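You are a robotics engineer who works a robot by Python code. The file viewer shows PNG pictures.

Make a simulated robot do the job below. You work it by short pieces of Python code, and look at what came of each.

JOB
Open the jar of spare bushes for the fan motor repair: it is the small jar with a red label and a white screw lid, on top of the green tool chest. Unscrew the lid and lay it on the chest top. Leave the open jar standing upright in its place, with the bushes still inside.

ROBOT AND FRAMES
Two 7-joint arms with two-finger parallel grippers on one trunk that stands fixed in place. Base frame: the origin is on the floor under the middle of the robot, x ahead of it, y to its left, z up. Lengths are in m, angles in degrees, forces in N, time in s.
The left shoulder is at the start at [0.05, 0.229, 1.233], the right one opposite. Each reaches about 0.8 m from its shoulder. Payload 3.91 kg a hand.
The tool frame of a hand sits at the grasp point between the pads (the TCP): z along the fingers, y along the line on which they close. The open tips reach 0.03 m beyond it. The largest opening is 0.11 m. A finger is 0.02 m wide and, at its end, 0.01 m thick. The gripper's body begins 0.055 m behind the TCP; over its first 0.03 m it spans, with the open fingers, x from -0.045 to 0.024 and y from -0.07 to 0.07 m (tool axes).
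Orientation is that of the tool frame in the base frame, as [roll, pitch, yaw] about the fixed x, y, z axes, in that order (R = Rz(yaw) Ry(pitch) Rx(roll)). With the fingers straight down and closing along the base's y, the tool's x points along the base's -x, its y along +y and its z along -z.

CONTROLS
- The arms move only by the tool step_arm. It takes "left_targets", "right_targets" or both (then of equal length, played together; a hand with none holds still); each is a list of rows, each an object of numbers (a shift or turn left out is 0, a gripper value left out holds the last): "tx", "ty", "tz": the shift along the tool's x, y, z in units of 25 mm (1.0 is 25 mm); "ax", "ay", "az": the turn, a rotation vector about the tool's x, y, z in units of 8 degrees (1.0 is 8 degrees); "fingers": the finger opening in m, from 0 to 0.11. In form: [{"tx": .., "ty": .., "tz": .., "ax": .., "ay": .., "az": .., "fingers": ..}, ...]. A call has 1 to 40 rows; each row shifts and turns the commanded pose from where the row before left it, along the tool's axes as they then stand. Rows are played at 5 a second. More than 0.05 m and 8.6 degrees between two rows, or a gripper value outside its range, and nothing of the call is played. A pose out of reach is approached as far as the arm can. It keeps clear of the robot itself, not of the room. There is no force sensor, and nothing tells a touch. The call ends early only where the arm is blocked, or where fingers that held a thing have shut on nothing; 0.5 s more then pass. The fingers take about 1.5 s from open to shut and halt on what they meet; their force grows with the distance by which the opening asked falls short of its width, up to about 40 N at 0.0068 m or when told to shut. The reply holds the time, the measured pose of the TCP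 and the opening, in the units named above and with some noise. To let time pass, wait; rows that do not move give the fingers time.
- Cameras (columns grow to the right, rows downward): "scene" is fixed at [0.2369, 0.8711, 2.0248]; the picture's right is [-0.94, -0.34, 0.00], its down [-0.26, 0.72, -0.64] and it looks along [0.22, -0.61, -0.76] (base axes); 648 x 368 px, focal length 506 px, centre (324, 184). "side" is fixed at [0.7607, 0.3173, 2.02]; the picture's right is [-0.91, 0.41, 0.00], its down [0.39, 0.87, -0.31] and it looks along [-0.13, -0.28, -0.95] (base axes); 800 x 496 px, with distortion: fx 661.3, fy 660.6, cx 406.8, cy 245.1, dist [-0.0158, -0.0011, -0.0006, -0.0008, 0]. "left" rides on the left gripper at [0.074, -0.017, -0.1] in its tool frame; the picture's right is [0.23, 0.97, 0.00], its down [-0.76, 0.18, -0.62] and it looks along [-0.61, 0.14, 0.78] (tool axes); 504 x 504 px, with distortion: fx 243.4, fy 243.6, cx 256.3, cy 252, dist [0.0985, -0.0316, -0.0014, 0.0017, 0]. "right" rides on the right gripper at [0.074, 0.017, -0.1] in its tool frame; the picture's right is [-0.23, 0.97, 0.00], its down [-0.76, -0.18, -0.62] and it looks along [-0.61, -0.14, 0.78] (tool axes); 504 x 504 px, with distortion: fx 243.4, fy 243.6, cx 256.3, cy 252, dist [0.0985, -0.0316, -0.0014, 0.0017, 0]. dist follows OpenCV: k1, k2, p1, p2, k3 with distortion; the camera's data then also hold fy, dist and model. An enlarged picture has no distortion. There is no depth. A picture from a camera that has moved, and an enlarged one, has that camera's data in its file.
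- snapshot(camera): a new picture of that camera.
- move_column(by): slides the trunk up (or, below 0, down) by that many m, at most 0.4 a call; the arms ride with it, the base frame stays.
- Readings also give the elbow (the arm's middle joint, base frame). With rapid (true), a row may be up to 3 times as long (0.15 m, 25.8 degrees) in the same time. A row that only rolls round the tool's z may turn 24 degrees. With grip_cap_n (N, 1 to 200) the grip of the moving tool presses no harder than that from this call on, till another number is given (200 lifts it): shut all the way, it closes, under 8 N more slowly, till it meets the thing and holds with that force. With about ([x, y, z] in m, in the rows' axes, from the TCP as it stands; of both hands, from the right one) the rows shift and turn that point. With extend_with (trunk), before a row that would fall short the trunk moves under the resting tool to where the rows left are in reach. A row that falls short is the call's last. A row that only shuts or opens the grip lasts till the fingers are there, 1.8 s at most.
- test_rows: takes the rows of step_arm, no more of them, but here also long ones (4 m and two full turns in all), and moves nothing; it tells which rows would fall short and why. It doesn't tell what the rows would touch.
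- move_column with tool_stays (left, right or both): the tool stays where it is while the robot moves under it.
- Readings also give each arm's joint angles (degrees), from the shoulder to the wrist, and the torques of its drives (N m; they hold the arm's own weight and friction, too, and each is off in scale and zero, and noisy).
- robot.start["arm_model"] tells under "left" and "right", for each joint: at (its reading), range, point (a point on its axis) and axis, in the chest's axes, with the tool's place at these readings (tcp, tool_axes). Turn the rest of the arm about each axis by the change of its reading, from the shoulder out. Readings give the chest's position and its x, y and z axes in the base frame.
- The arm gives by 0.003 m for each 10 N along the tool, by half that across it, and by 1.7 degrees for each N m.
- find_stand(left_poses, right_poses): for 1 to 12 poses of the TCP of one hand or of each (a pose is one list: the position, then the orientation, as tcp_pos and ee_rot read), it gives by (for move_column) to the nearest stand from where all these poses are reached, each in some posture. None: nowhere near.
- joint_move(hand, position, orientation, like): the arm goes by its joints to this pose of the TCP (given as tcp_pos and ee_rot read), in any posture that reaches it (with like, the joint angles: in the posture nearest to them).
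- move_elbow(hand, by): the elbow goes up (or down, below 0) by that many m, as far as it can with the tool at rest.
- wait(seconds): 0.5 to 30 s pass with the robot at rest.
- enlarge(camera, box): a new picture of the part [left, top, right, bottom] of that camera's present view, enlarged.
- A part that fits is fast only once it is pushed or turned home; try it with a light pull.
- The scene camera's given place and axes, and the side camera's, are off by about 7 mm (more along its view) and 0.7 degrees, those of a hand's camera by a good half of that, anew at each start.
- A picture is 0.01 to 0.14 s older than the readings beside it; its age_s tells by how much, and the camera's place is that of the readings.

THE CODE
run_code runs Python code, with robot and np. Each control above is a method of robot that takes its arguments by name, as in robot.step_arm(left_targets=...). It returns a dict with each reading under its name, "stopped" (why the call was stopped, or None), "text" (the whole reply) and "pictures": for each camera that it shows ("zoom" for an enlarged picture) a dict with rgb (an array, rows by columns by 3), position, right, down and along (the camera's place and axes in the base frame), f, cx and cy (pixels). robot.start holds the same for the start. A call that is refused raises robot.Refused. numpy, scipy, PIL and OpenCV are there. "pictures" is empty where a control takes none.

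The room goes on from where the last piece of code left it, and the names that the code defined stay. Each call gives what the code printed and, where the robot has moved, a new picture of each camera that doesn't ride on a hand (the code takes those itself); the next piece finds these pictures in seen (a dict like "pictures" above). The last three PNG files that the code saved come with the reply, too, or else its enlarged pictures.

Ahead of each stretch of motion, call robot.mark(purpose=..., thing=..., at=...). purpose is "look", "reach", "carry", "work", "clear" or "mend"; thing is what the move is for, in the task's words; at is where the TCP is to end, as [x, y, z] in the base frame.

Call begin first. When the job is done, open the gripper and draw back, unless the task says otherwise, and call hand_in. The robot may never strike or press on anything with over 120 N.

Request:
begin()

```text
The code runs in /workdir/runs/start0.
time: 0.0
left_tcp_pos: [0.4333, 0.3793, 1.2052]
left_ee_rot: [-179.9, 0.0, -179.9]
left_width: 0.11
left_joint angles: [-25.8, 126.0, 30.9, 94.6, 121.9, -87.6, 21.5]
left_joint torques: [10.76, 7.1, 5.7, -3.15, -0.09, -0.17, -0.03]
left_elbow: [0.1479, 0.4728, 1.3983]
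right_tcp_pos: [0.3498, -0.0446, 1.229]
right_ee_rot: [180.0, 0.0, -179.9]
right_width: 0.1101
right_joint angles: [108.5, 22.8, -75.0, 106.4, -66.6, 105.4, -91.0]
right_joint torques: [14.82, -0.42, 6.89, -2.26, 0.07, 0.09, -0.01]
right_elbow: [0.3259, -0.3303, 1.3333]
trunk travel left (down, up): [-0.453, 0.05]
chest position: [0.0011, -0.0011, 1.2334]
chest axes: [[1.0, 0.0004, 0.0], [-0.0004, 1.0, 0.0], [0.0, 0.0, 1.0]]
at 0 s; pictures: scene, side
```

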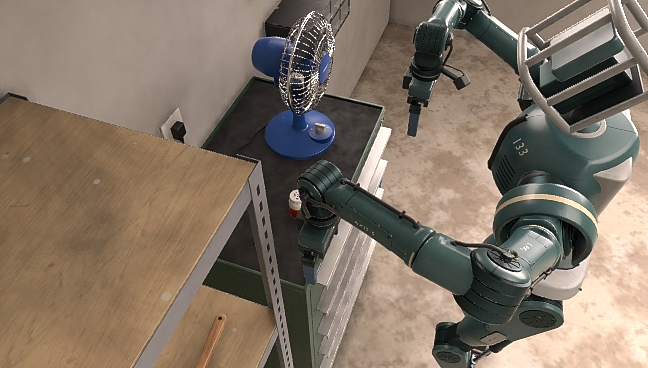

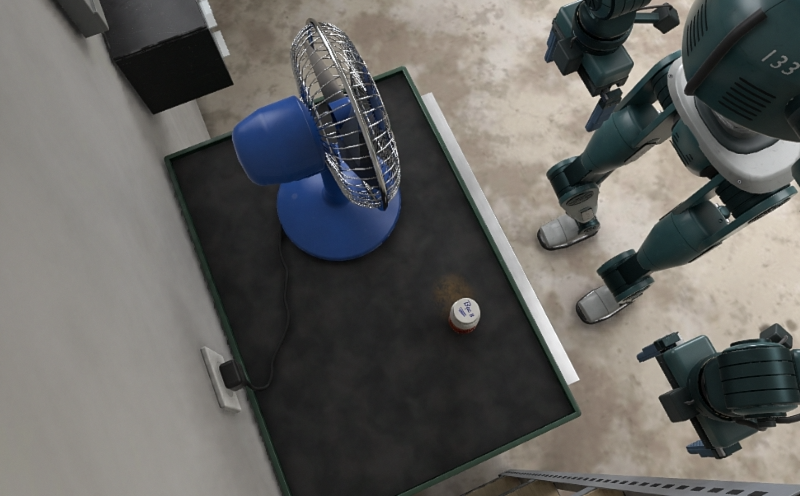

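```python
import json
from PIL import Image
print(robot.start.keys())
print(json.dumps(robot.start['arm_model'],default=lambda o:np.array(o).tolist()))
z1=robot.enlarge(camera='side',box=[425,275,505,355])
z2=robot.enlarge(camera='scene',box=[265,175,325,235])
for k,z in (('z1',z1),('z2',z2)):
    p=z['pictures']['zoom']
    print({a:(b if a!='rgb' else b.shape) for a,b in p.items()})
    Image.fromarray(p['rgb']).save(k+'.png')
sl=robot.snapshot(camera='left'); sr=robot.snapshot(camera='right')
Image.fromarray(np.hstack([sl['pictures']['left']['rgb'],sr['pictures']['right']['rgb']])).save('hands.png')
print({a:(b if a!='rgb' else b.shape) for a,b in sl['pictures']['left'].items()})
print({a:(b if a!='rgb' else b.shape) for a,b in robot.start['pictures']['side'].items()})
```

```text
dict_keys(['stopped', 'text', 'time', 'left_tcp_pos', 'left_ee_rot', 'left_width', 'left_joint angles', 'left_joint torques', 'left_elbow', 'right_tcp_pos', 'right_ee_rot', 'right_width', 'right_joint angles', 'right_joint torques', 'right_elbow', 'trunk travel left (down, up)', 'chest position', 'chest axes', 'pictures', 'arm_model'])
{"left": {"at": [-25.83, 126.03, 30.91, 94.55, 121.9, -87.59, 21.48], "range": [[-66.0, 170.0], [-23.0, 147.0], [-147.0, 147.0], [2.0, 144.0], [-164.0, 164.0], [-115.0, 115.0], [-172.0, 172.0]], "point": [[0.05, 0.1646, 0.0], [0.05, 0.229, 0.0], [0.0738, 0.3042, 0.0492], [0.1485, 0.4737, 0.1641], [0.2444, 0.4542, 0.1707], [0.4341, 0.3797, 0.1621], [0.4341, 0.3797, 0.1071]], "axis": [[0.0, -1.0, 0.0], [0.9001, 0.0, -0.4357], [-0.2563, -0.8087, -0.5295], [0.16, 0.5047, -0.8483], [-0.9299, 0.3654, 0.042], [-0.3657, -0.9307, 0.0001], [0.0, 0.0001, 1.0]], "slides": [false, false, false, false, false, false, false], "tcp": [0.4341, 0.3797, -0.0279], "tool_axes": [[-1.0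, -0.0004, 0.0], [-0.0004, 1.0, -0.0001], [0.0, -0.0001, -1.0]]}, "right": {"at": [108.45, 22.84, -75.01, 106.44, -66.64, 105.42, -90.95], "range": [[-66.0, 170.0], [-23.0, 147.0], [-147.0, 147.0], [2.0, 144.0], [-164.0, 164.0], [-115.0, 115.0], [-172.0, 172.0]], "point": [[0.05, -0.1646, 0.0], [0.05, -0.229, 0.0], [0.1313, -0.2651, 0.0271], [0.3265, -0.3315, 0.0977], [0.3463, -0.2414, 0.131], [0.3494, -0.0448, 0.1854], [0.3494, -0.0448, 0.1304]], "axis": [[0.0, -1.0, 0.0], [0.3165, 0.0, -0.9486], [0.8742, -0.3882, 0.2917], [-0.401, -0.2384, 0.8845], [0.0153, 0.9637, 0.2666], [-0.9999, 0.016, -0.0008], [0.0008, 0.0007, -1.0]], "slides": [false, false, false, false, false, false, false], "tcp": [0.3495, -0.0447, -0.0046], "tool_axes": [[-1.0, -0.0006, -0.0008], [-0.0006, 1.0, 0.0007], [0.0008, 0.0007, -1.0]]}}
{'position': array([0.7607, 0.3173, 2.02  ]), 'right': array([-0.9124,  0.4094,  0.    ]), 'down': array([ 0.389 ,  0.8669, -0.3118]), 'along': array([-0.1276, -0.2845, -0.9501]), 'f': 4114.5, 'cx': 37.3, 'cy': -186.5, 'age_s': 0.108, 'rgb': (499, 800, 3)}
{'position': array([0.2369, 0.8711, 2.0248]), 'right': array([-0.9403, -0.3403,  0.    ]), 'down': array([-0.2601,  0.7187, -0.6449]), 'along': array([ 0.2194, -0.6064, -0.7643]), 'f': 3100.6, 'cx': 501.9, 'cy': 55.2, 'age_s': 0.097, 'rgb': (368, 648, 3)}
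{'position': array([0.3605, 0.3631, 1.3064]), 'right': array([-0.2281,  0.9737,  0.0012]), 'down': array([0.7622, 0.1778, 0.6225]), 'along': array([ 0.6058,  0.1429, -0.7827]), 'f': 243.4, 'cx': 256.3, 'cy': 252.0, 'fy': 243.6, 'dist': array([ 0.0985, -0.0316, -0.0014,  0.0017,  0.    ]), 'model': 'radial', 'age_s': 0.025, 'rgb': (504, 504, 3)}
{'position': array([0.7607, 0.3173, 2.02  ]), 'right': array([-0.9124,  0.4094,  0.    ]), 'down': array([ 0.389 ,  0.8669, -0.3118]), 'along': array([-0.1276, -0.2845, -0.9501]), 'f': 661.3, 'cx': 406.8, 'cy': 245.1, 'fy': 660.6, 'dist': array([-0.0158, -0.0011, -0.0006, -0.0008,  0.    ]), 'model': 'radial', 'age_s': 0.108, 'rgb': (496, 800, 3)}
at 0 s; pictures: z1.png, z2.png, hands.png
```

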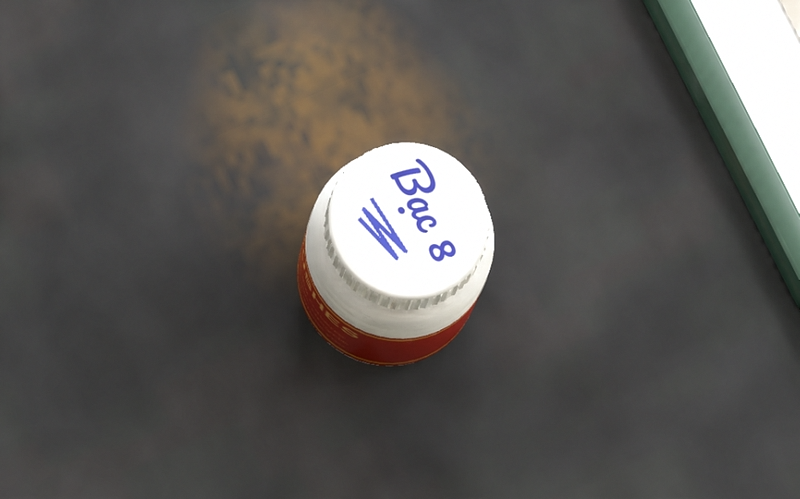

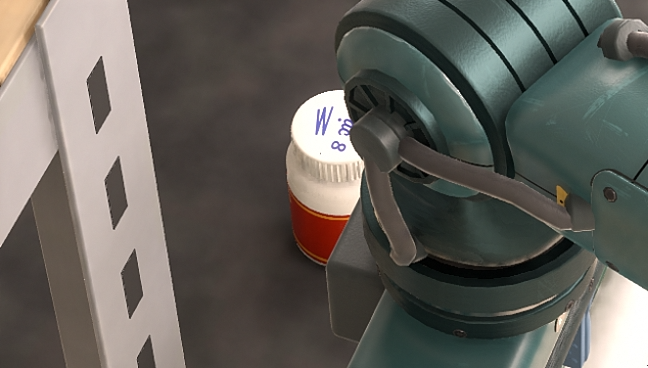

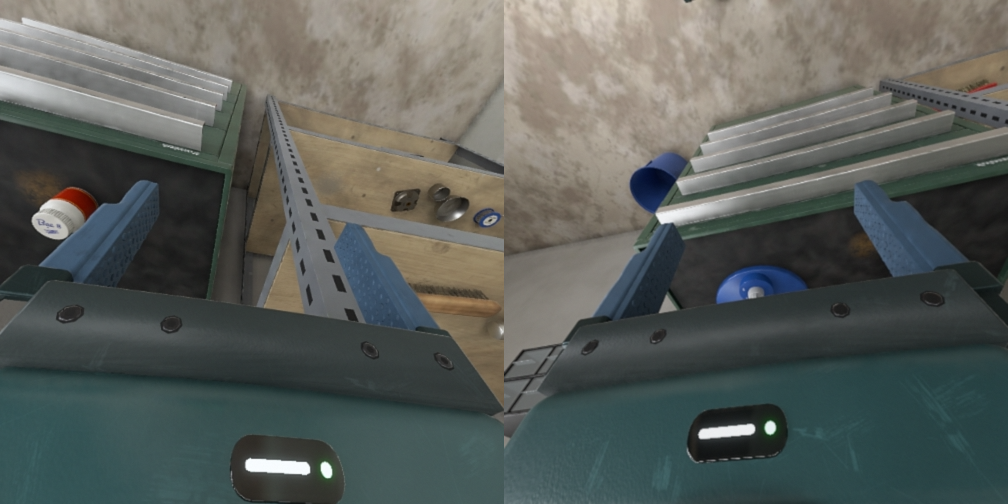

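```python
import cv2
from scipy.spatial.transform import Rotation as Rot, Slerp
def ray(p,u,v):
    if 'dist' in p and p.get('dist') is not None:
        K=np.array([[p['f'],0,p['cx']],[0,p.get('fy',p['f']),p['cy']],[0,0,1.]])
        x,y=cv2.undistortPoints(np.array([[[u,v]]],float),K,np.array(p['dist'],float))[0,0]
    else:
        x=(u-p['cx'])/p['f']; y=(v-p['cy'])/p.get('fy',p['f'])
    d=x*np.array(p['right'])+y*np.array(p['down'])+np.array(p['along'])
    return np.array(p['position'],float),d/np.linalg.norm(d)
def proj(p,X):
    X=np.atleast_2d(X)-p['position']
    c=np.stack([X@p['right'],X@p['down'],X@p['along']],1)
    K=np.array([[p['f'],0,p['cx']],[0,p.get('fy',p['f']),p['cy']],[0,0,1.]])
    d=np.array(p['dist'],float) if p.get('dist') is not None else np.zeros(5)
    return cv2.projectPoints(c,np.zeros(3),np.zeros(3),K,d)[0][:,0]
def tri(rays):
    A=np.zeros((3,3));b=np.zeros(3)
    for o,d in rays:
        M=np.eye(3)-np.outer(d,d);A+=M;b+=M@o
    X=np.linalg.solve(A,b)
    return X,[round(float(np.linalg.norm(np.cross(X-o,d))),4) for o,d in rays]
def onz(p,u,v,z):
    o,d=ray(p,u,v);return o+d*(z-o[2])/d[2]
z3=robot.enlarge(camera='left',box=[20,168,110,258])
Image.fromarray(z3['pictures']['zoom']['rgb']).save('z3.png')
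P1=z1['pictures']['zoom'];P2=z2['pictures']['zoom'];P3=z3['pictures']['zoom']
side=robot.start['pictures']['side'];scene=robot.start['pictures']['scene'];L0=sl['pictures']['left'];R0=sr['pictures']['right']
print(tri([ray(P1,410,220),ray(P2,335,128),ray(L0,50,225)]))
print('corner FL',tri([ray(side,580,414),ray(L0,233,165)]))
print('corner FR',tri([ray(side,405,67),ray(scene,384,107)]))
print('corner BR',tri([ray(side,165,157),ray(scene,250,77)]))
Image.fromarray(scene['rgb']).resize((1296,736),Image.LANCZOS).save('sc.png')
Image.fromarray(side['rgb']).resize((1600,992),Image.LANCZOS).save('si.png')
```

```text
(array([0.58154061, 0.15175619, 1.03658789]), [0.0075, 0.0112, 0.0042])
corner FL (array([0.4849933 , 0.36151933, 0.95946785]), [0.0026, 0.0026])
corner FR (array([ 0.47499207, -0.32113952,  0.96695346]), [0.0076, 0.0076])
corner BR (array([ 0.93864269, -0.32845511,  0.95887769]), [0.0039, 0.0039])
at 0 s; pictures: z3.png, sc.png, si.png
```

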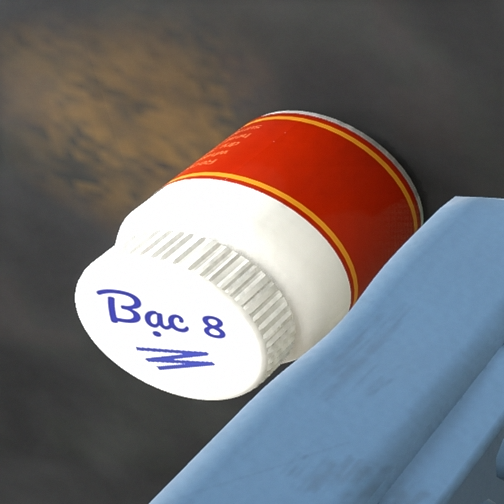

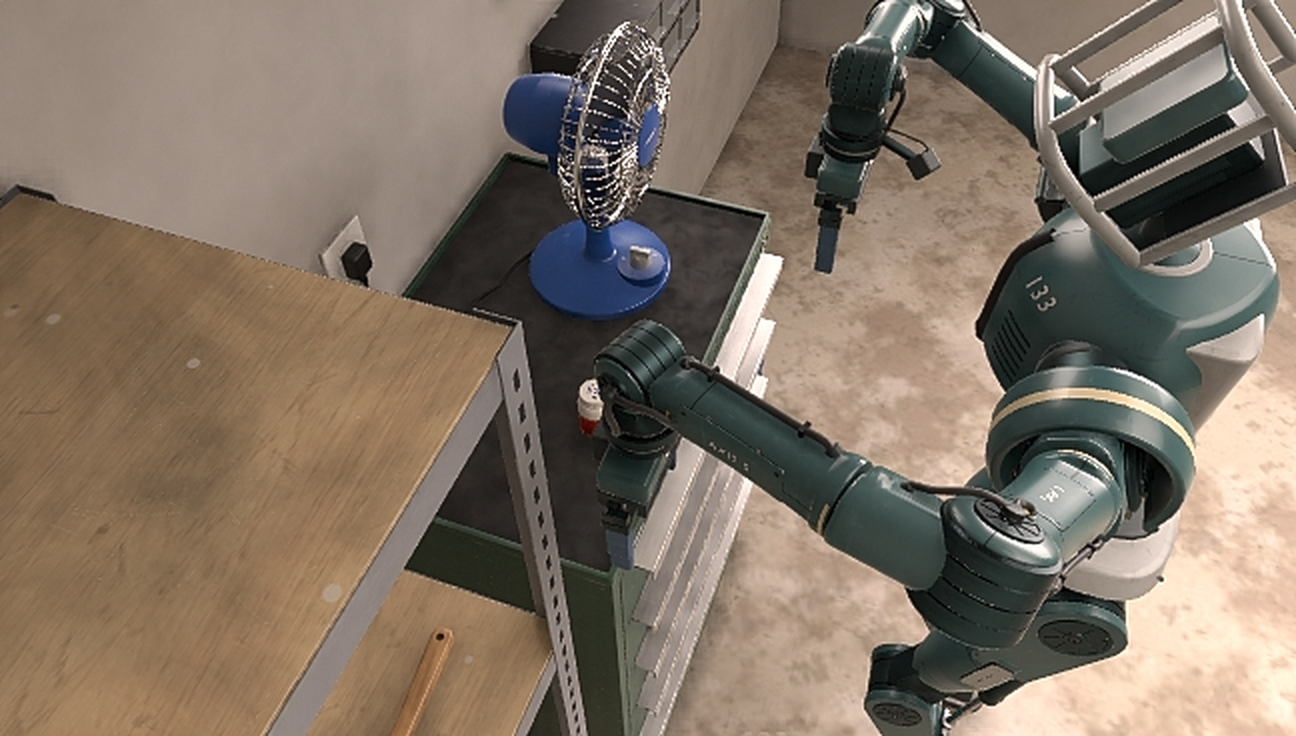

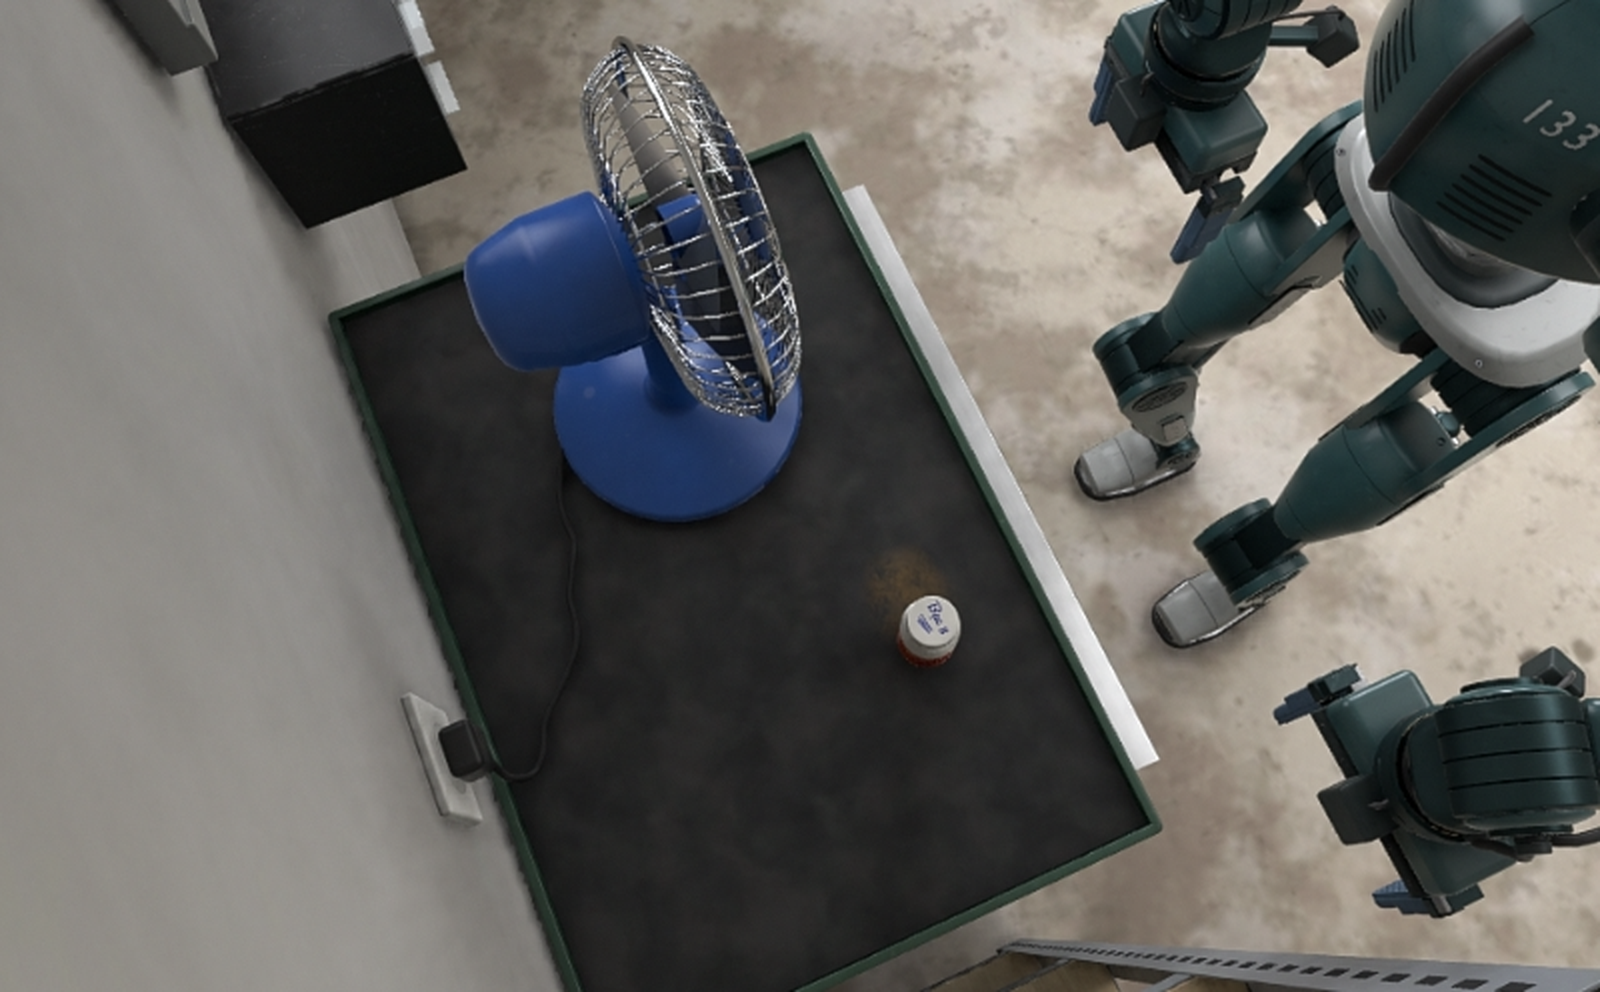

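```python
Z={}
def zoom(name,cam,c,h,w=None):
    w=w or h
    r=robot.enlarge(camera=cam,box=[int(c[0]-w),int(c[1]-h),int(c[0]+w),int(c[1]+h)])
    Z[name]=r['pictures']['zoom'];Z[name]['cam']=cam
    return Z[name]['rgb']
def sheet(ims,fn,cols=2):
    H=max(i.shape[0] for i in ims);W=max(i.shape[1] for i in ims)
    rows=(len(ims)+cols-1)//cols
    S=np.zeros((rows*H,cols*W,3),np.uint8)
    for k,i in enumerate(ims):
        S[(k//cols)*H:(k//cols)*H+i.shape[0],(k%cols)*W:(k%cols)*W+i.shape[1]]=i
    Image.fromarray(S).save(fn);print(fn,'cell',W,H)
sheet([zoom('sFL','side',(570,398),30,48),zoom('cFL','scene',(312,292),24,42),zoom('lFL','left',(212,152),42)],'a.png')
sheet([zoom('sFR','side',(418,84),30,48),zoom('cFR','scene',(385,120),24,42),zoom('rFR','right',(155,228),42)],'b.png')
sheet([zoom('sLf','side',(675,395),70,112),zoom('sRf','side',(580,80),62,100),zoom('cRf','scene',(415,115),30,53),zoom('cLf','scene',(310,265),30,53)],'c.png')
```

```text
a.png cell 800 504
b.png cell 800 504
c.png cell 800 499
at 0 s; pictures: a.png, b.png, c.png
```

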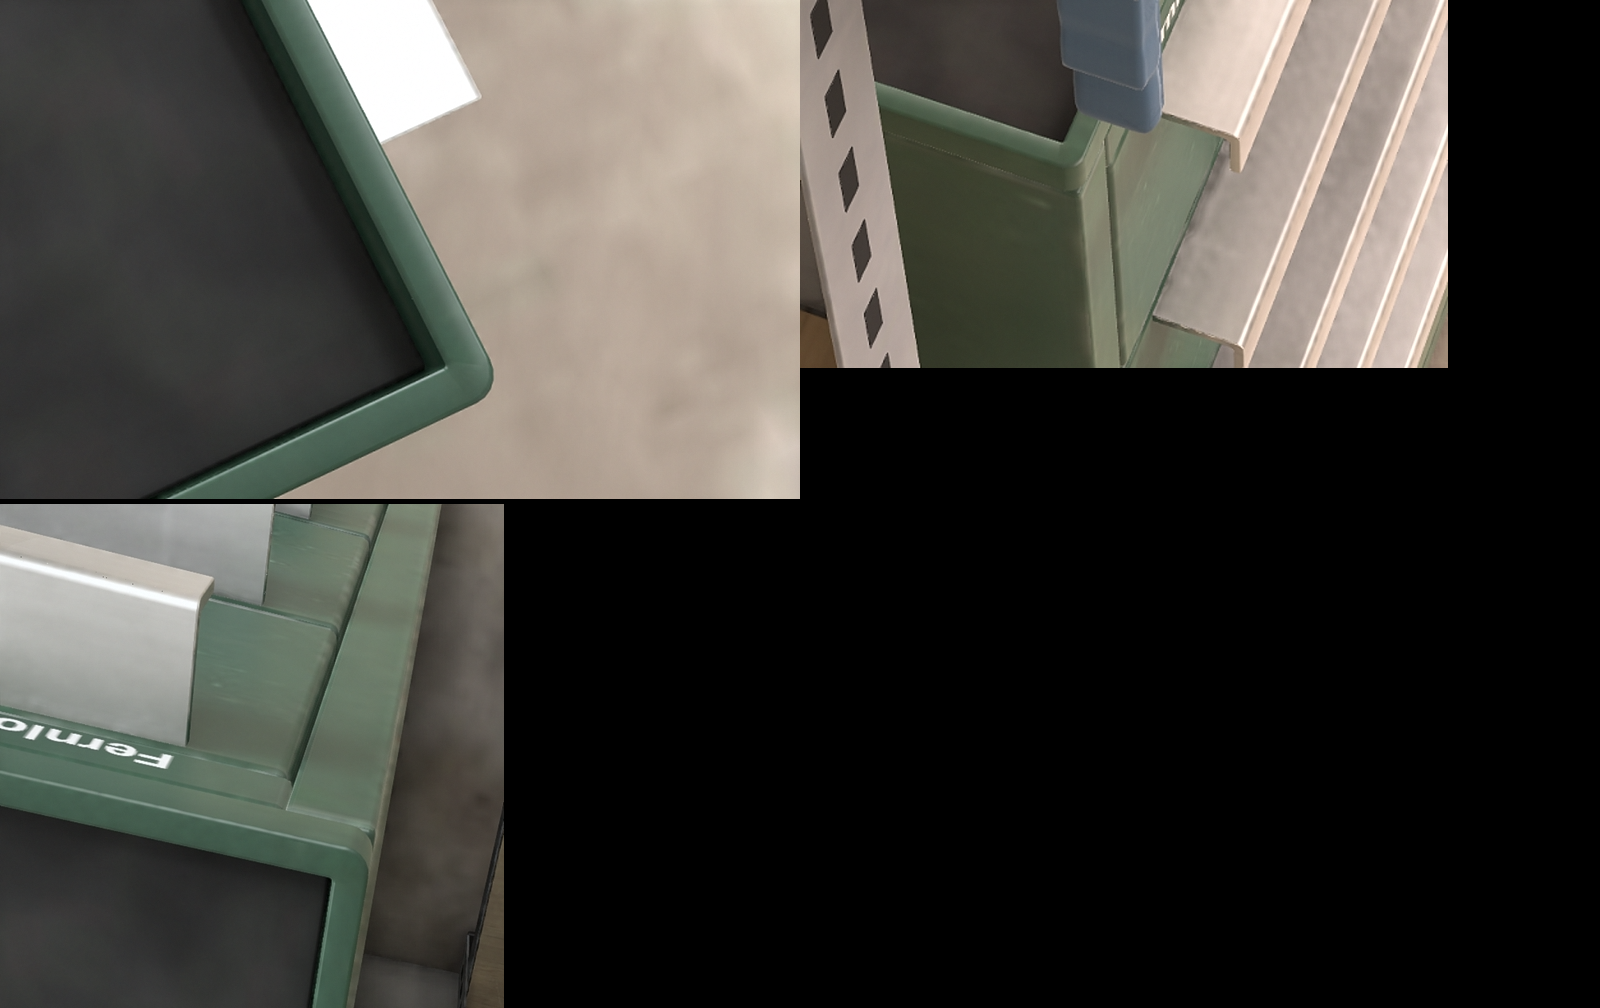

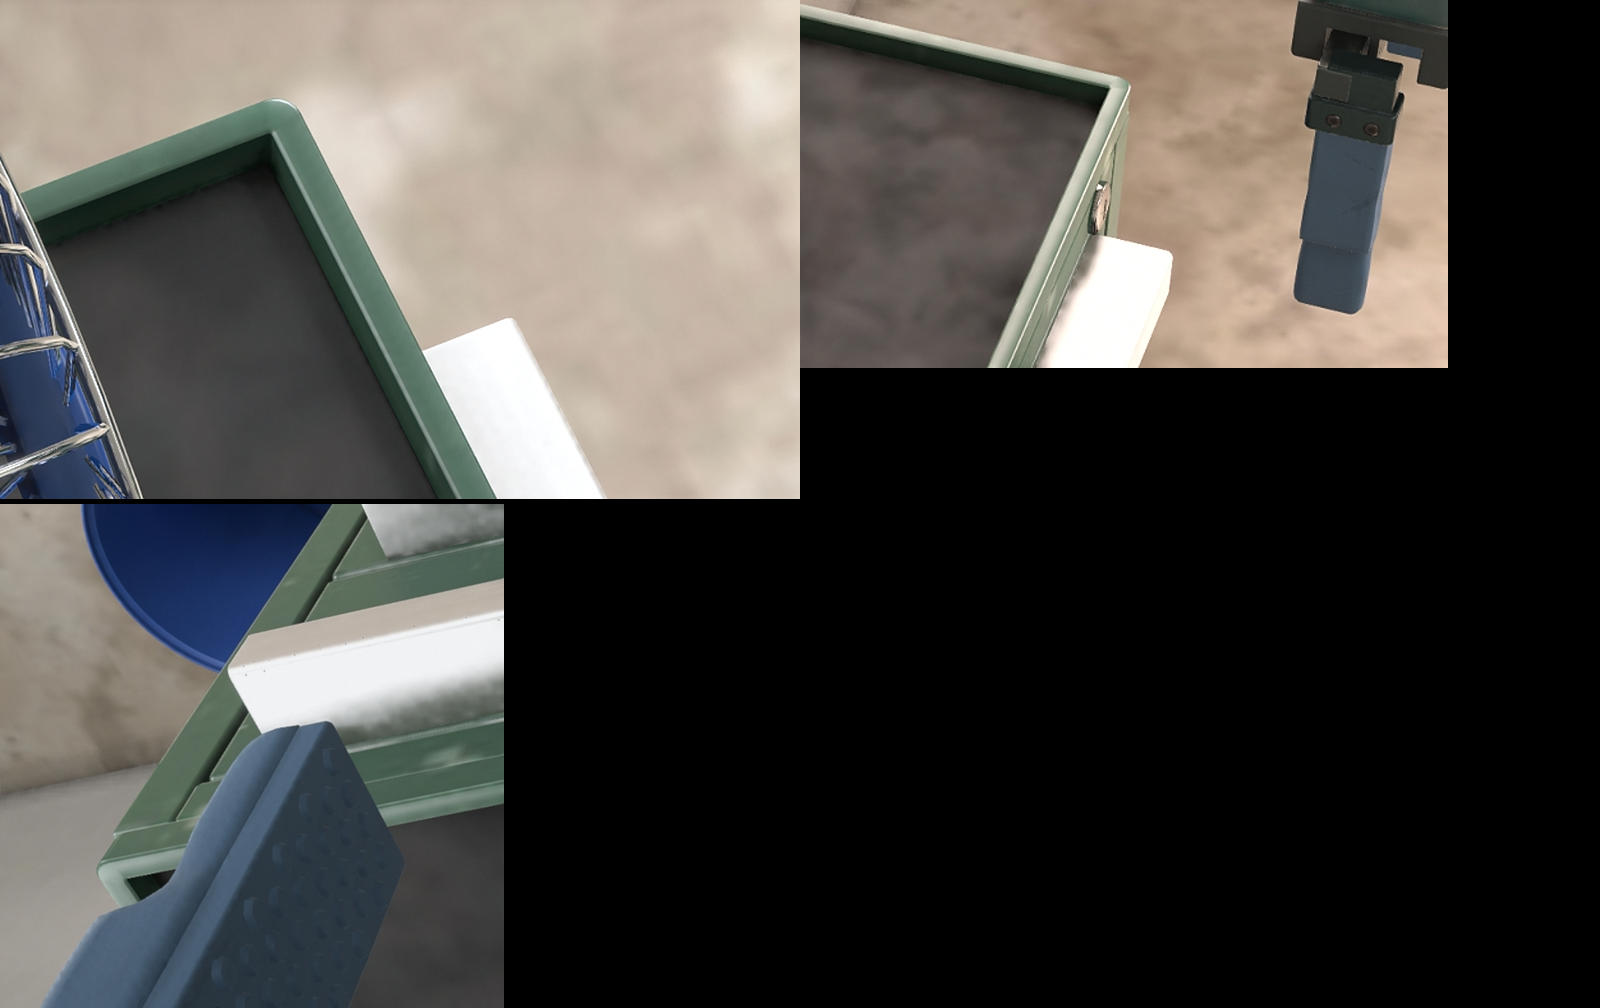

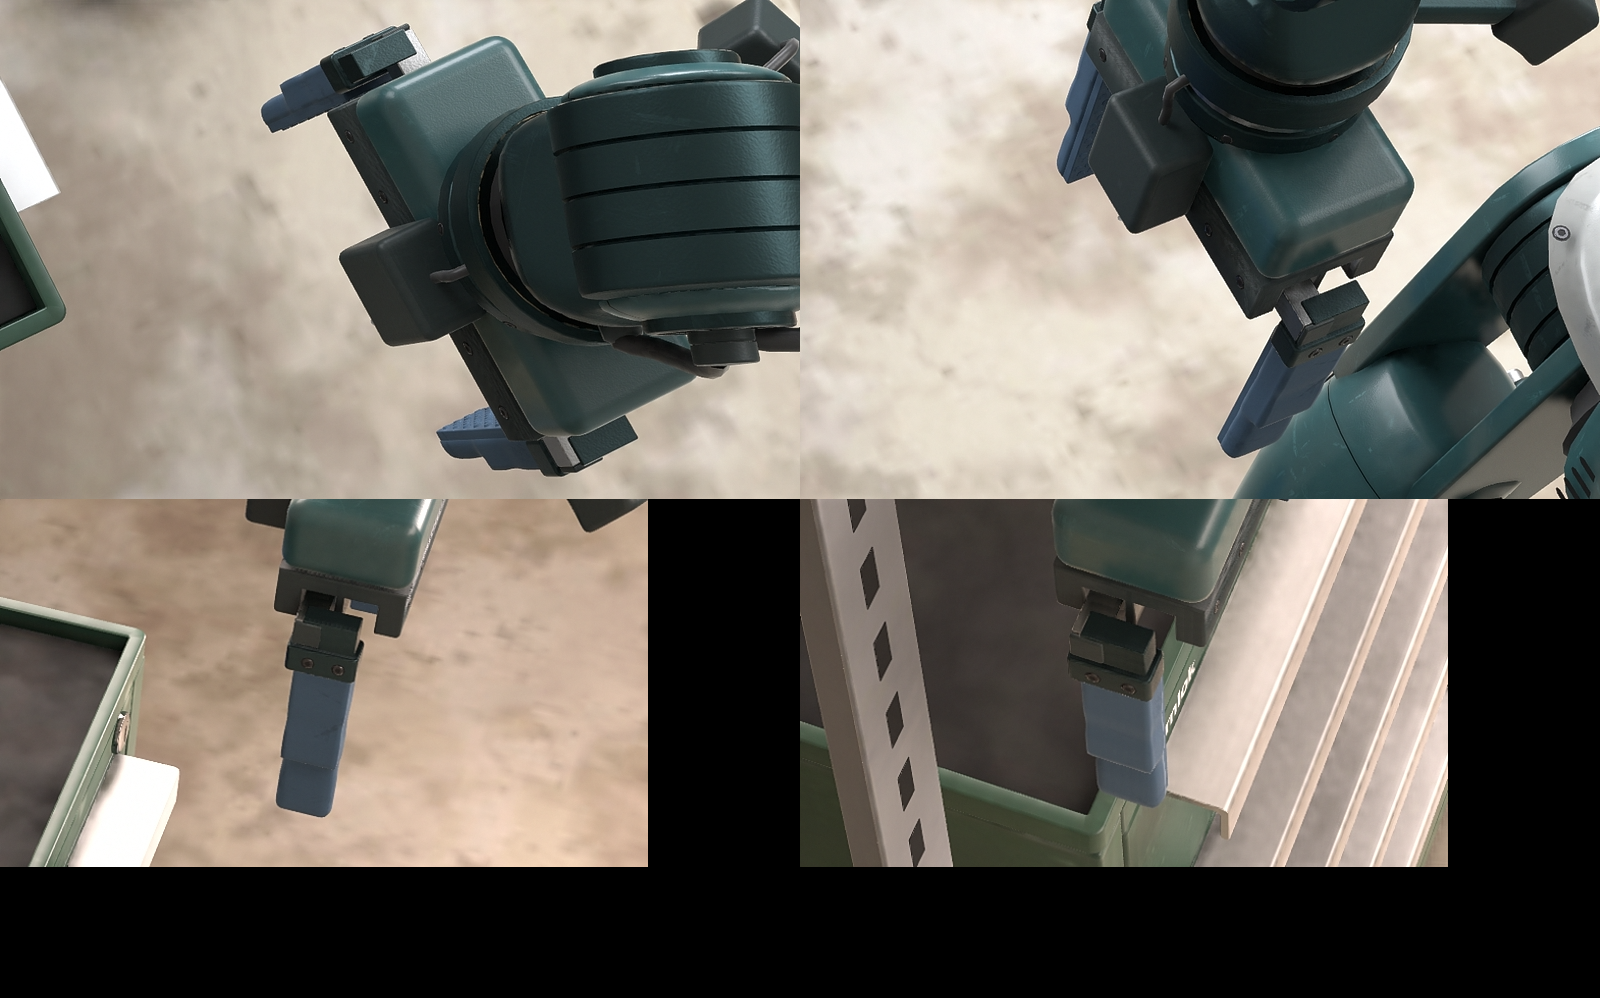

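```python
from scipy.optimize import least_squares
P1['cam']='side';P2['cam']='scene';P3['cam']='left';side['cam']='side';scene['cam']='scene';L0['cam']='left';R0['cam']='right'
sheet([zoom('lf1','left',(140,205),42),zoom('lf2','left',(355,245),42),zoom('rf1','right',(160,245),42),zoom('rf2','right',(368,205),42)],'a.png')
def pose(r,h):
    return np.array(r[h+'_tcp_pos']),Rot.from_euler('xyz',r[h+'_ee_rot'],degrees=True)
for h,ns in(('left',('lf1','lf2')),('right',('rf1','rf2'))):
    p,R=pose(robot.start,h)
    for n,s in zip(ns,(-1,1)):
        print(n,proj(Z[n],p+R.apply([[0.01,s*0.055,0.03],[-0.01,s*0.055,0.03]])).round(0))
```

```text
a.png cell 504 504
lf1 [[368.  86.]
 [369. 277.]]
lf2 [[204.  85.]
 [123. 239.]]
rf1 [[265. 121.]
 [348. 272.]]
rf2 [[147. 120.]
 [147. 309.]]
at 0 s; pictures: a.png
```

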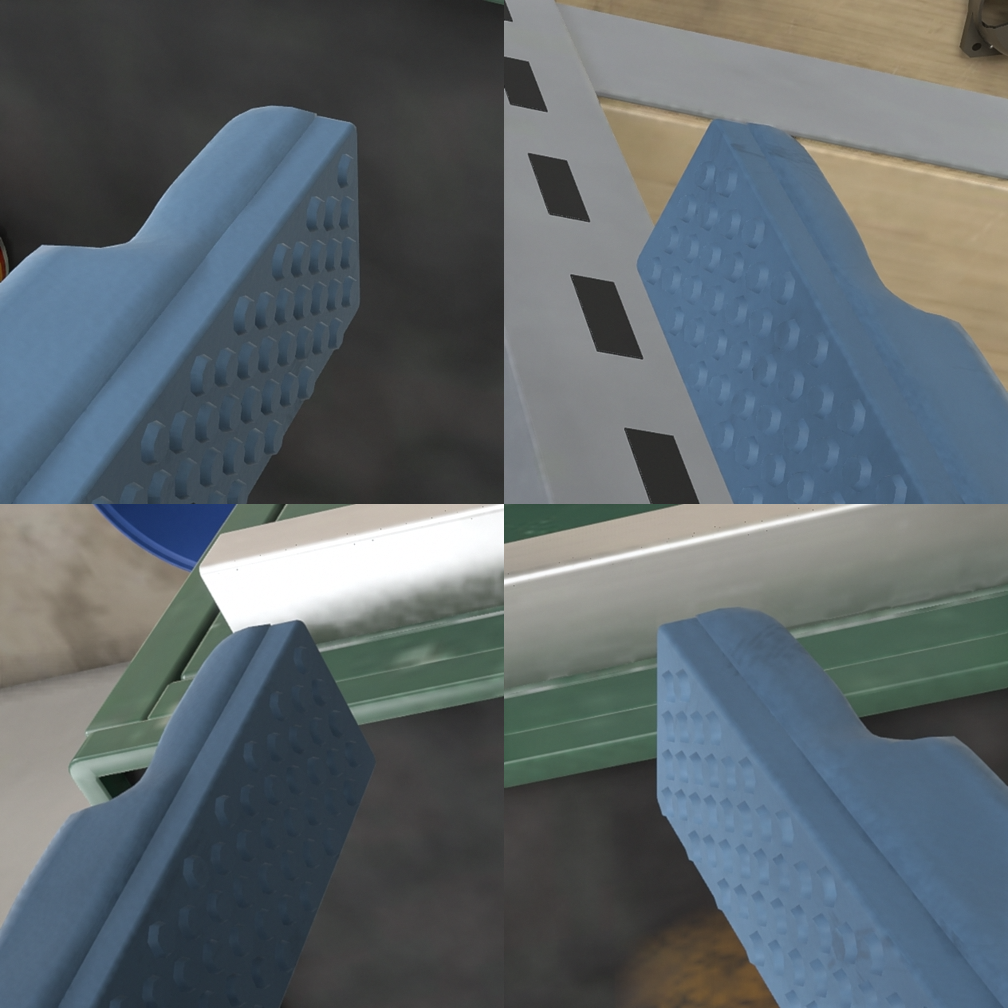

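```python
CAMS=['side','scene','left','right']
def corr(p,c):
    A=np.stack([p['right'],p['down'],p['along']],1).astype(float)
    U,_,Vt=np.linalg.svd(A);A=U@Vt
    B=A@Rot.from_rotvec(c[3:]).as_matrix()
    q=dict(p);q['position']=np.array(p['position'])+A@c[:3];q['right'],q['down'],q['along']=B.T
    return q
OBS=[('dot',P1,401,210,2),('dot',P2,339,120,3),('dot',P3,157,332,2),
('8',P1,442,251,2),('8',P2,339,146,2),('8',P3,214,327,2),
('FLt',Z['sFL'],445,367,3),('FLt',Z['cFL'],264,142,3),('FLt',Z['lFL'],331,375,3),
('hL',Z['sFL'],481,97,4),('hL',Z['cFL'],440,139,4),('hL',Z['lFL'],199,100,4),
('FRt',Z['sFR'],271,134,3),('FRt',Z['cFR'],311,87,3),('FRt',Z['rFR'],124,374,3),
('FRb',Z['sFR'],270,165,4),('FRb',Z['cFR'],302,105,4),
('hR',Z['sFR'],513,318,4),('hR',Z['cFR'],372,253,4),('hR',Z['rFR'],228,166,4)]
pl,Rl=pose(robot.start,'left');pr,Rr=pose(robot.start,'right')
KN=[(pl+Rl.apply([-0.01,0.055,0.03]),Z['sLf'],437,432,4),
(pl+Rl.apply([0,0.063,0.03]),Z['cLf'],330,303,6),
(pr+Rr.apply([0,0.063,0.03]),Z['cRf'],302,314,5),
(pr+Rr.apply([-0.01,0.063,0.03]),Z['sRf'],428,457,5),
(pr+Rr.apply([-0.01,-0.055,0.03]),Z['sRf'],268,183,5)]
for (p,R,n,s,a,b) in((pl,Rl,'lf1',-1,(357,122),(359,308)),(pl,Rl,'lf2',1,(209,119),(133,265)),(pr,Rr,'rf1',-1,(301,116),(376,258)),(pr,Rr,'rf2',1,(154,120),(153,300))):
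    KN.append((p+R.apply([0.0097,s*0.055,0.03]),Z[n],*a,8));KN.append((p+R.apply([-0.0097,s*0.055,0.03]),Z[n],*b,8))
def BA():
    global C,LM
    names=sorted({o[0] for o in OBS})
    X0=[tri([ray(o[1],o[2],o[3]) for o in OBS if o[0]==n])[0] for n in names]
    def res(x):
        c={k:x[6*i:6*i+6] for i,k in enumerate(CAMS)};X=dict(zip(names,x[24:].reshape(-1,3)))
        r=[]
        for n,p,u,v,s in OBS: r+=list((proj(corr(p,c[p['cam']]),X[n])[0]-[u,v])/s)
        for Y,p,u,v,s in KN: r+=list((proj(corr(p,c[p['cam']]),Y)[0]-[u,v])/s)
        for k in CAMS:
            m=1 if k in('side','scene') else .6
            r+=list(c[k]/(m*np.array([.004,.004,.007,.008,.008,.008])))
        r.append((X['FLt'][2]-X['FRt'][2])/.001);r.append((X['dot'][2]-X['8'][2])/.0005)
        return np.array(r)
    s=least_squares(res,np.r_[np.zeros(24),np.ravel(X0)],x_scale=.01)
    C={k:s.x[6*i:6*i+6] for i,k in enumerate(CAMS)};LM=dict(zip(names,s.x[24:].reshape(-1,3)))
    sd=np.sqrt(np.diag(np.linalg.inv(s.jac.T@s.jac)))[24:].reshape(-1,3)
    print('cost',s.cost,len(s.fun),np.abs(s.fun).max())
    for k in C:print(k,(C[k][:3]*1000).round(1),np.degrees(C[k][3:]).round(2))
    for n,d in zip(names,sd):print(n,LM[n].round(4),d.round(4))
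BA()
cc=lambda p:corr(p,C[p['cam']])
zt=LM['dot'][2]
def fitc(p,pts,z):
    Q=np.array([onz(cc(p),u,v,z)[:2] for u,v in pts])
    s=least_squares(lambda x:np.linalg.norm(Q-x[:2],axis=1)-x[2],np.r_[Q.mean(0),.02]);return s.x.round(4)
print(fitc(P1,[(410,142),(328,220),(410,297),(492,222),(353,165),(468,165)],zt))
print(fitc(P3,[(75,295),(213,400),(266,355),(130,252),(135,378),(220,285)],zt))
```

```text
cost 7.665055765522622 92 1.7863065699695435
side [ 0.   0.5 10.3] [ 0.13 -0.2  -0.44]
scene [-1.2 -1.5  3.8] [-0.14 -0.82 -0.05]
left [ 0.3 -3.3  1.8] [-0.01 -0.09  0.1 ]
right [-1.5  1.3 -3.7] [ 0.06 -0.19  0.02]
8 [0.5856 0.1595 1.0308] [0.001  0.0009 0.0017]
FLt [0.4935 0.3505 0.9684] [0.001  0.0008 0.0021]
FRb [ 0.4961 -0.3083  0.962 ] [0.0016 0.0034 0.0042]
FRt [ 0.4944 -0.3117  0.9686] [0.0014 0.0022 0.0022]
dot [0.5903 0.1464 1.0308] [0.001  0.0009 0.0017]
hL [0.4521 0.3095 0.9267] [0.0011 0.0009 0.003 ]
hR [ 0.4532 -0.2701  0.9276] [0.0014 0.0025 0.0032]
[0.589  0.1493 0.0195]
[0.5886 0.15   0.0199]
at 0 s; pictures: none, as the robot has not moved
```

```python
J=np.array([0.5888,0.1497])
def hitcyl(p,u,v,r,c=None):
    c=J if c is None else c
    o,d=ray(cc(p),u,v);a=d[:2]@d[:2];b=2*d[:2]@(o[:2]-c);k=(o[:2]-c)@(o[:2]-c)-r*r
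    return (o+d*(-b-np.sqrt(b*b-4*a*k))/(2*a))[2]
def tang(p,u,v,c=None):
    c=J if c is None else c
    o,d=ray(cc(p),u,v);e=d[:2]/np.linalg.norm(d[:2]);w=c-o[:2];return round(float(e[0]*w[1]-e[1]*w[0]),4),round(float(o[2]+d[2]/np.linalg.norm(d[:2])*(w@e)),4)
print('tang',tang(P3,200,155),tang(P3,150,198),tang(P3,330,334),tang(P1,299,262),tang(P1,480,295),tang(P2,290,210),tang(P2,287,165))
r=0.0237
print('bottom',hitcyl(P3,375,140,r-.001),'label bottom',hitcyl(P3,372,144,r),'label top',hitcyl(P3,290,211,r),'lid bottom',hitcyl(P3,238,253,.0203),'lid top',hitcyl(P3,212,277,.0203))
print('P2 bottom',hitcyl(P2,318,265,r),'label top',hitcyl(P2,318,213,r),'lid bottom',hitcyl(P2,322,181,.0203),'lid top',hitcyl(P2,322,163,.0203))
o,d=ray(cc(Z['sFL']),424,372);print('mat',o+d*(LM['FLt'][0]-o[0])/d[0])
o,d=ray(cc(Z['sFR']),270,165);print('mat',o+d*(LM['FRt'][1]-o[1])/d[1])
o,d=ray(cc(Z['cFR']),302,105);print('mat',o+d*(LM['FRt'][1]-o[1])/d[1])
print('fan base',fitc(side,[(277,205),(340,260),(401,205),(300,247),(385,240)],0.965))
# shelf post
print('post foot',onz(cc(L0),270,98,0),onz(cc(side),503,474,0))
for z in(1.5,1.55,1.6,1.65): print(z,onz(cc(scene),259,161,z))
sheet([zoom('sfan','side',(335,125),115,185),zoom('cfan','scene',(300,85),80,140)],'a.png',1)
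```

```text
tang (0.0238, 0.9843) (0.0227, 1.0048) (-0.023, 1.0047) (-0.0236, 0.9511) (0.0226, 0.9923) (-0.0242, 0.9785) (-0.0235, 1.0092)
bottom 0.9630913187306984 label bottom 0.966202491309002 label top 1.0027442281389503 lid bottom 1.0196197042204505 lid top 1.0298585072142508
P2 bottom 0.9625301754253526 label top 1.000472447441566 lid bottom 1.0187137158421713 lid top 1.0309983942704615
mat [0.49348764 0.35054435 0.95162064]
mat [ 0.49467137 -0.31172592  0.95635422]
mat [ 0.49699651 -0.31172592  0.95874686]
fan base [ 0.6945 -0.1216  0.1056]
post foot [0.50300868 0.45977472 0.        ] [0.51980271 0.45335735 0.        ]
1.5 [0.49852454 0.45036247 1.5       ]
1.55 [0.4737332  0.49031387 1.55      ]
1.6 [0.44894186 0.53026527 1.6       ]
1.65 [0.42415052 0.57021667 1.65      ]
a.png cell 800 499
at 0 s; pictures: a.png
```

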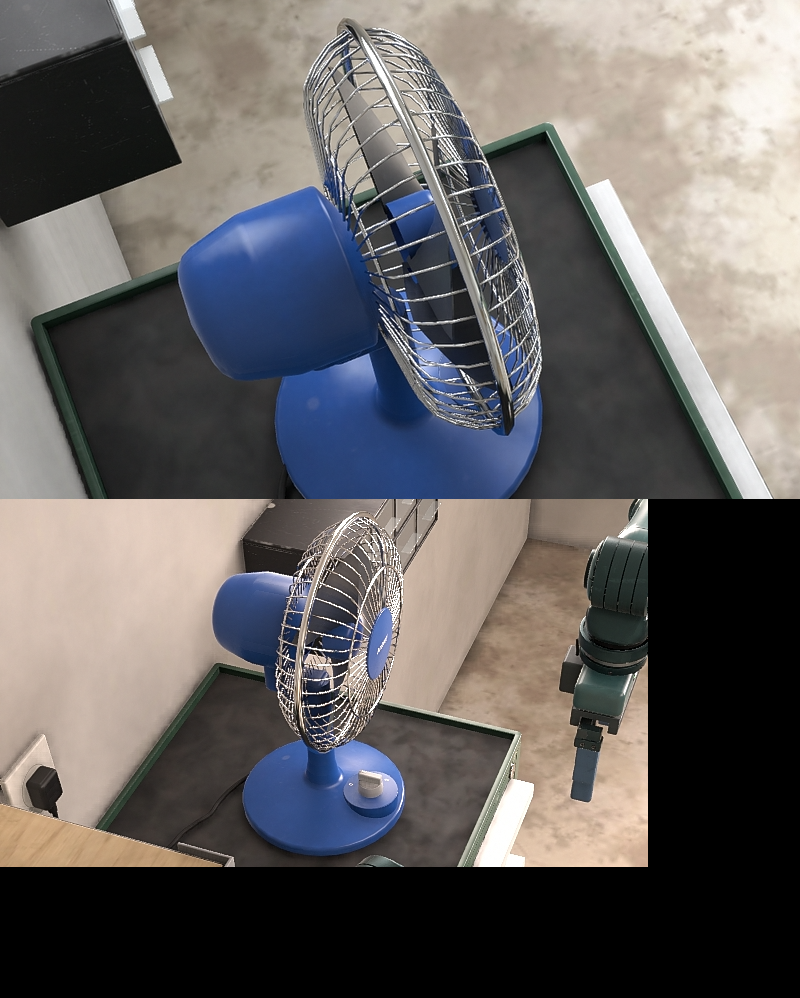

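```python
a=zoom('sRg','side',(612,66),62,100).copy();b=zoom('cRg','scene',(432,75),42,74).copy();c=zoom('sLg','side',(712,392),70,88).copy()
def boxpts(lo,hi): return np.array([[x,y,z] for x in(lo[0],hi[0]) for y in(lo[1],hi[1]) for z in(lo[2],hi[2])])
ED=[(i,j) for i in range(8) for j in range(i+1,8) if bin(i^j).count('1')==1]
def drawbox(im,p,W,col,s=1):
    q=(proj(cc(p),W)*s).round().astype(int)
    for i,j in ED: cv2.line(im,tuple(map(int,q[i])),tuple(map(int,q[j])),col,1,cv2.LINE_AA)
def camA(h):
    s=1 if h=='right' else -1
    return np.array([0.074,0.017*s,-0.1]),np.array([[-0.23*s,0.97,0],[-0.76,-0.18*s,-0.62],[-0.61,-0.14*s,0.78]])
def overlay(im,p,h,r,s=1):
    im=cv2.resize(im,None,fx=s,fy=s,interpolation=cv2.INTER_CUBIC)
    t,R=pose(r,h)
    drawbox(im,p,t+R.apply(boxpts([-.024,-.06,-.068],[.024,.06,-.055])),(255,255,0),s)
    drawbox(im,p,t+R.apply(boxpts([-.045,-.017,-.118],[-.022,.017,-.078])),(255,0,0),s)
    o,A=camA(h)
    drawbox(im,p,t+R.apply(o+boxpts([-.013,-.013,-.026],[.013,.013,0])@A),(0,255,0),s)
    for z in(-.12,-.135):
        th=np.linspace(0,2*np.pi,40);q=(proj(cc(p),t+R.apply(np.c_[.04*np.cos(th),.04*np.sin(th),z+0*th]))*s).astype(np.int32)
        cv2.polylines(im,[q],False,(0,255,255),1,cv2.LINE_AA)
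    return im
g=lambda im:(255*(im/255.)**.6).astype(np.uint8)
Image.fromarray(overlay(g(a),Z['sRg'],'right',robot.start,1.5)).save('a.png')
Image.fromarray(overlay(g(b),Z['cRg'],'right',robot.start,2)).save('b.png')
Image.fromarray(overlay(g(c),Z['sLg'],'left',robot.start,1.5)).save('c.png')
print('hub',tri([ray(cc(Z['sfan']),487,205),ray(cc(Z['cfan']),380,144)]))
for z in (1.2,1.25,1.3):print(onz(cc(Z['sfan']),510,432,z),onz(cc(Z['sfan']),345,19,z))
```

```text
hub (array([ 0.61550476, -0.12235793,  1.22492671]), [0.0014, 0.0014])
[0.65792452 0.01271091 1.2       ] [ 0.64249583 -0.30728453  1.2       ]
[0.66419821 0.03135809 1.25      ] [ 0.6497218  -0.26888664  1.25      ]
[0.67047189 0.05000527 1.3       ] [ 0.65694778 -0.23048875  1.3       ]
at 0 s; pictures: a.png, b.png, c.png
```

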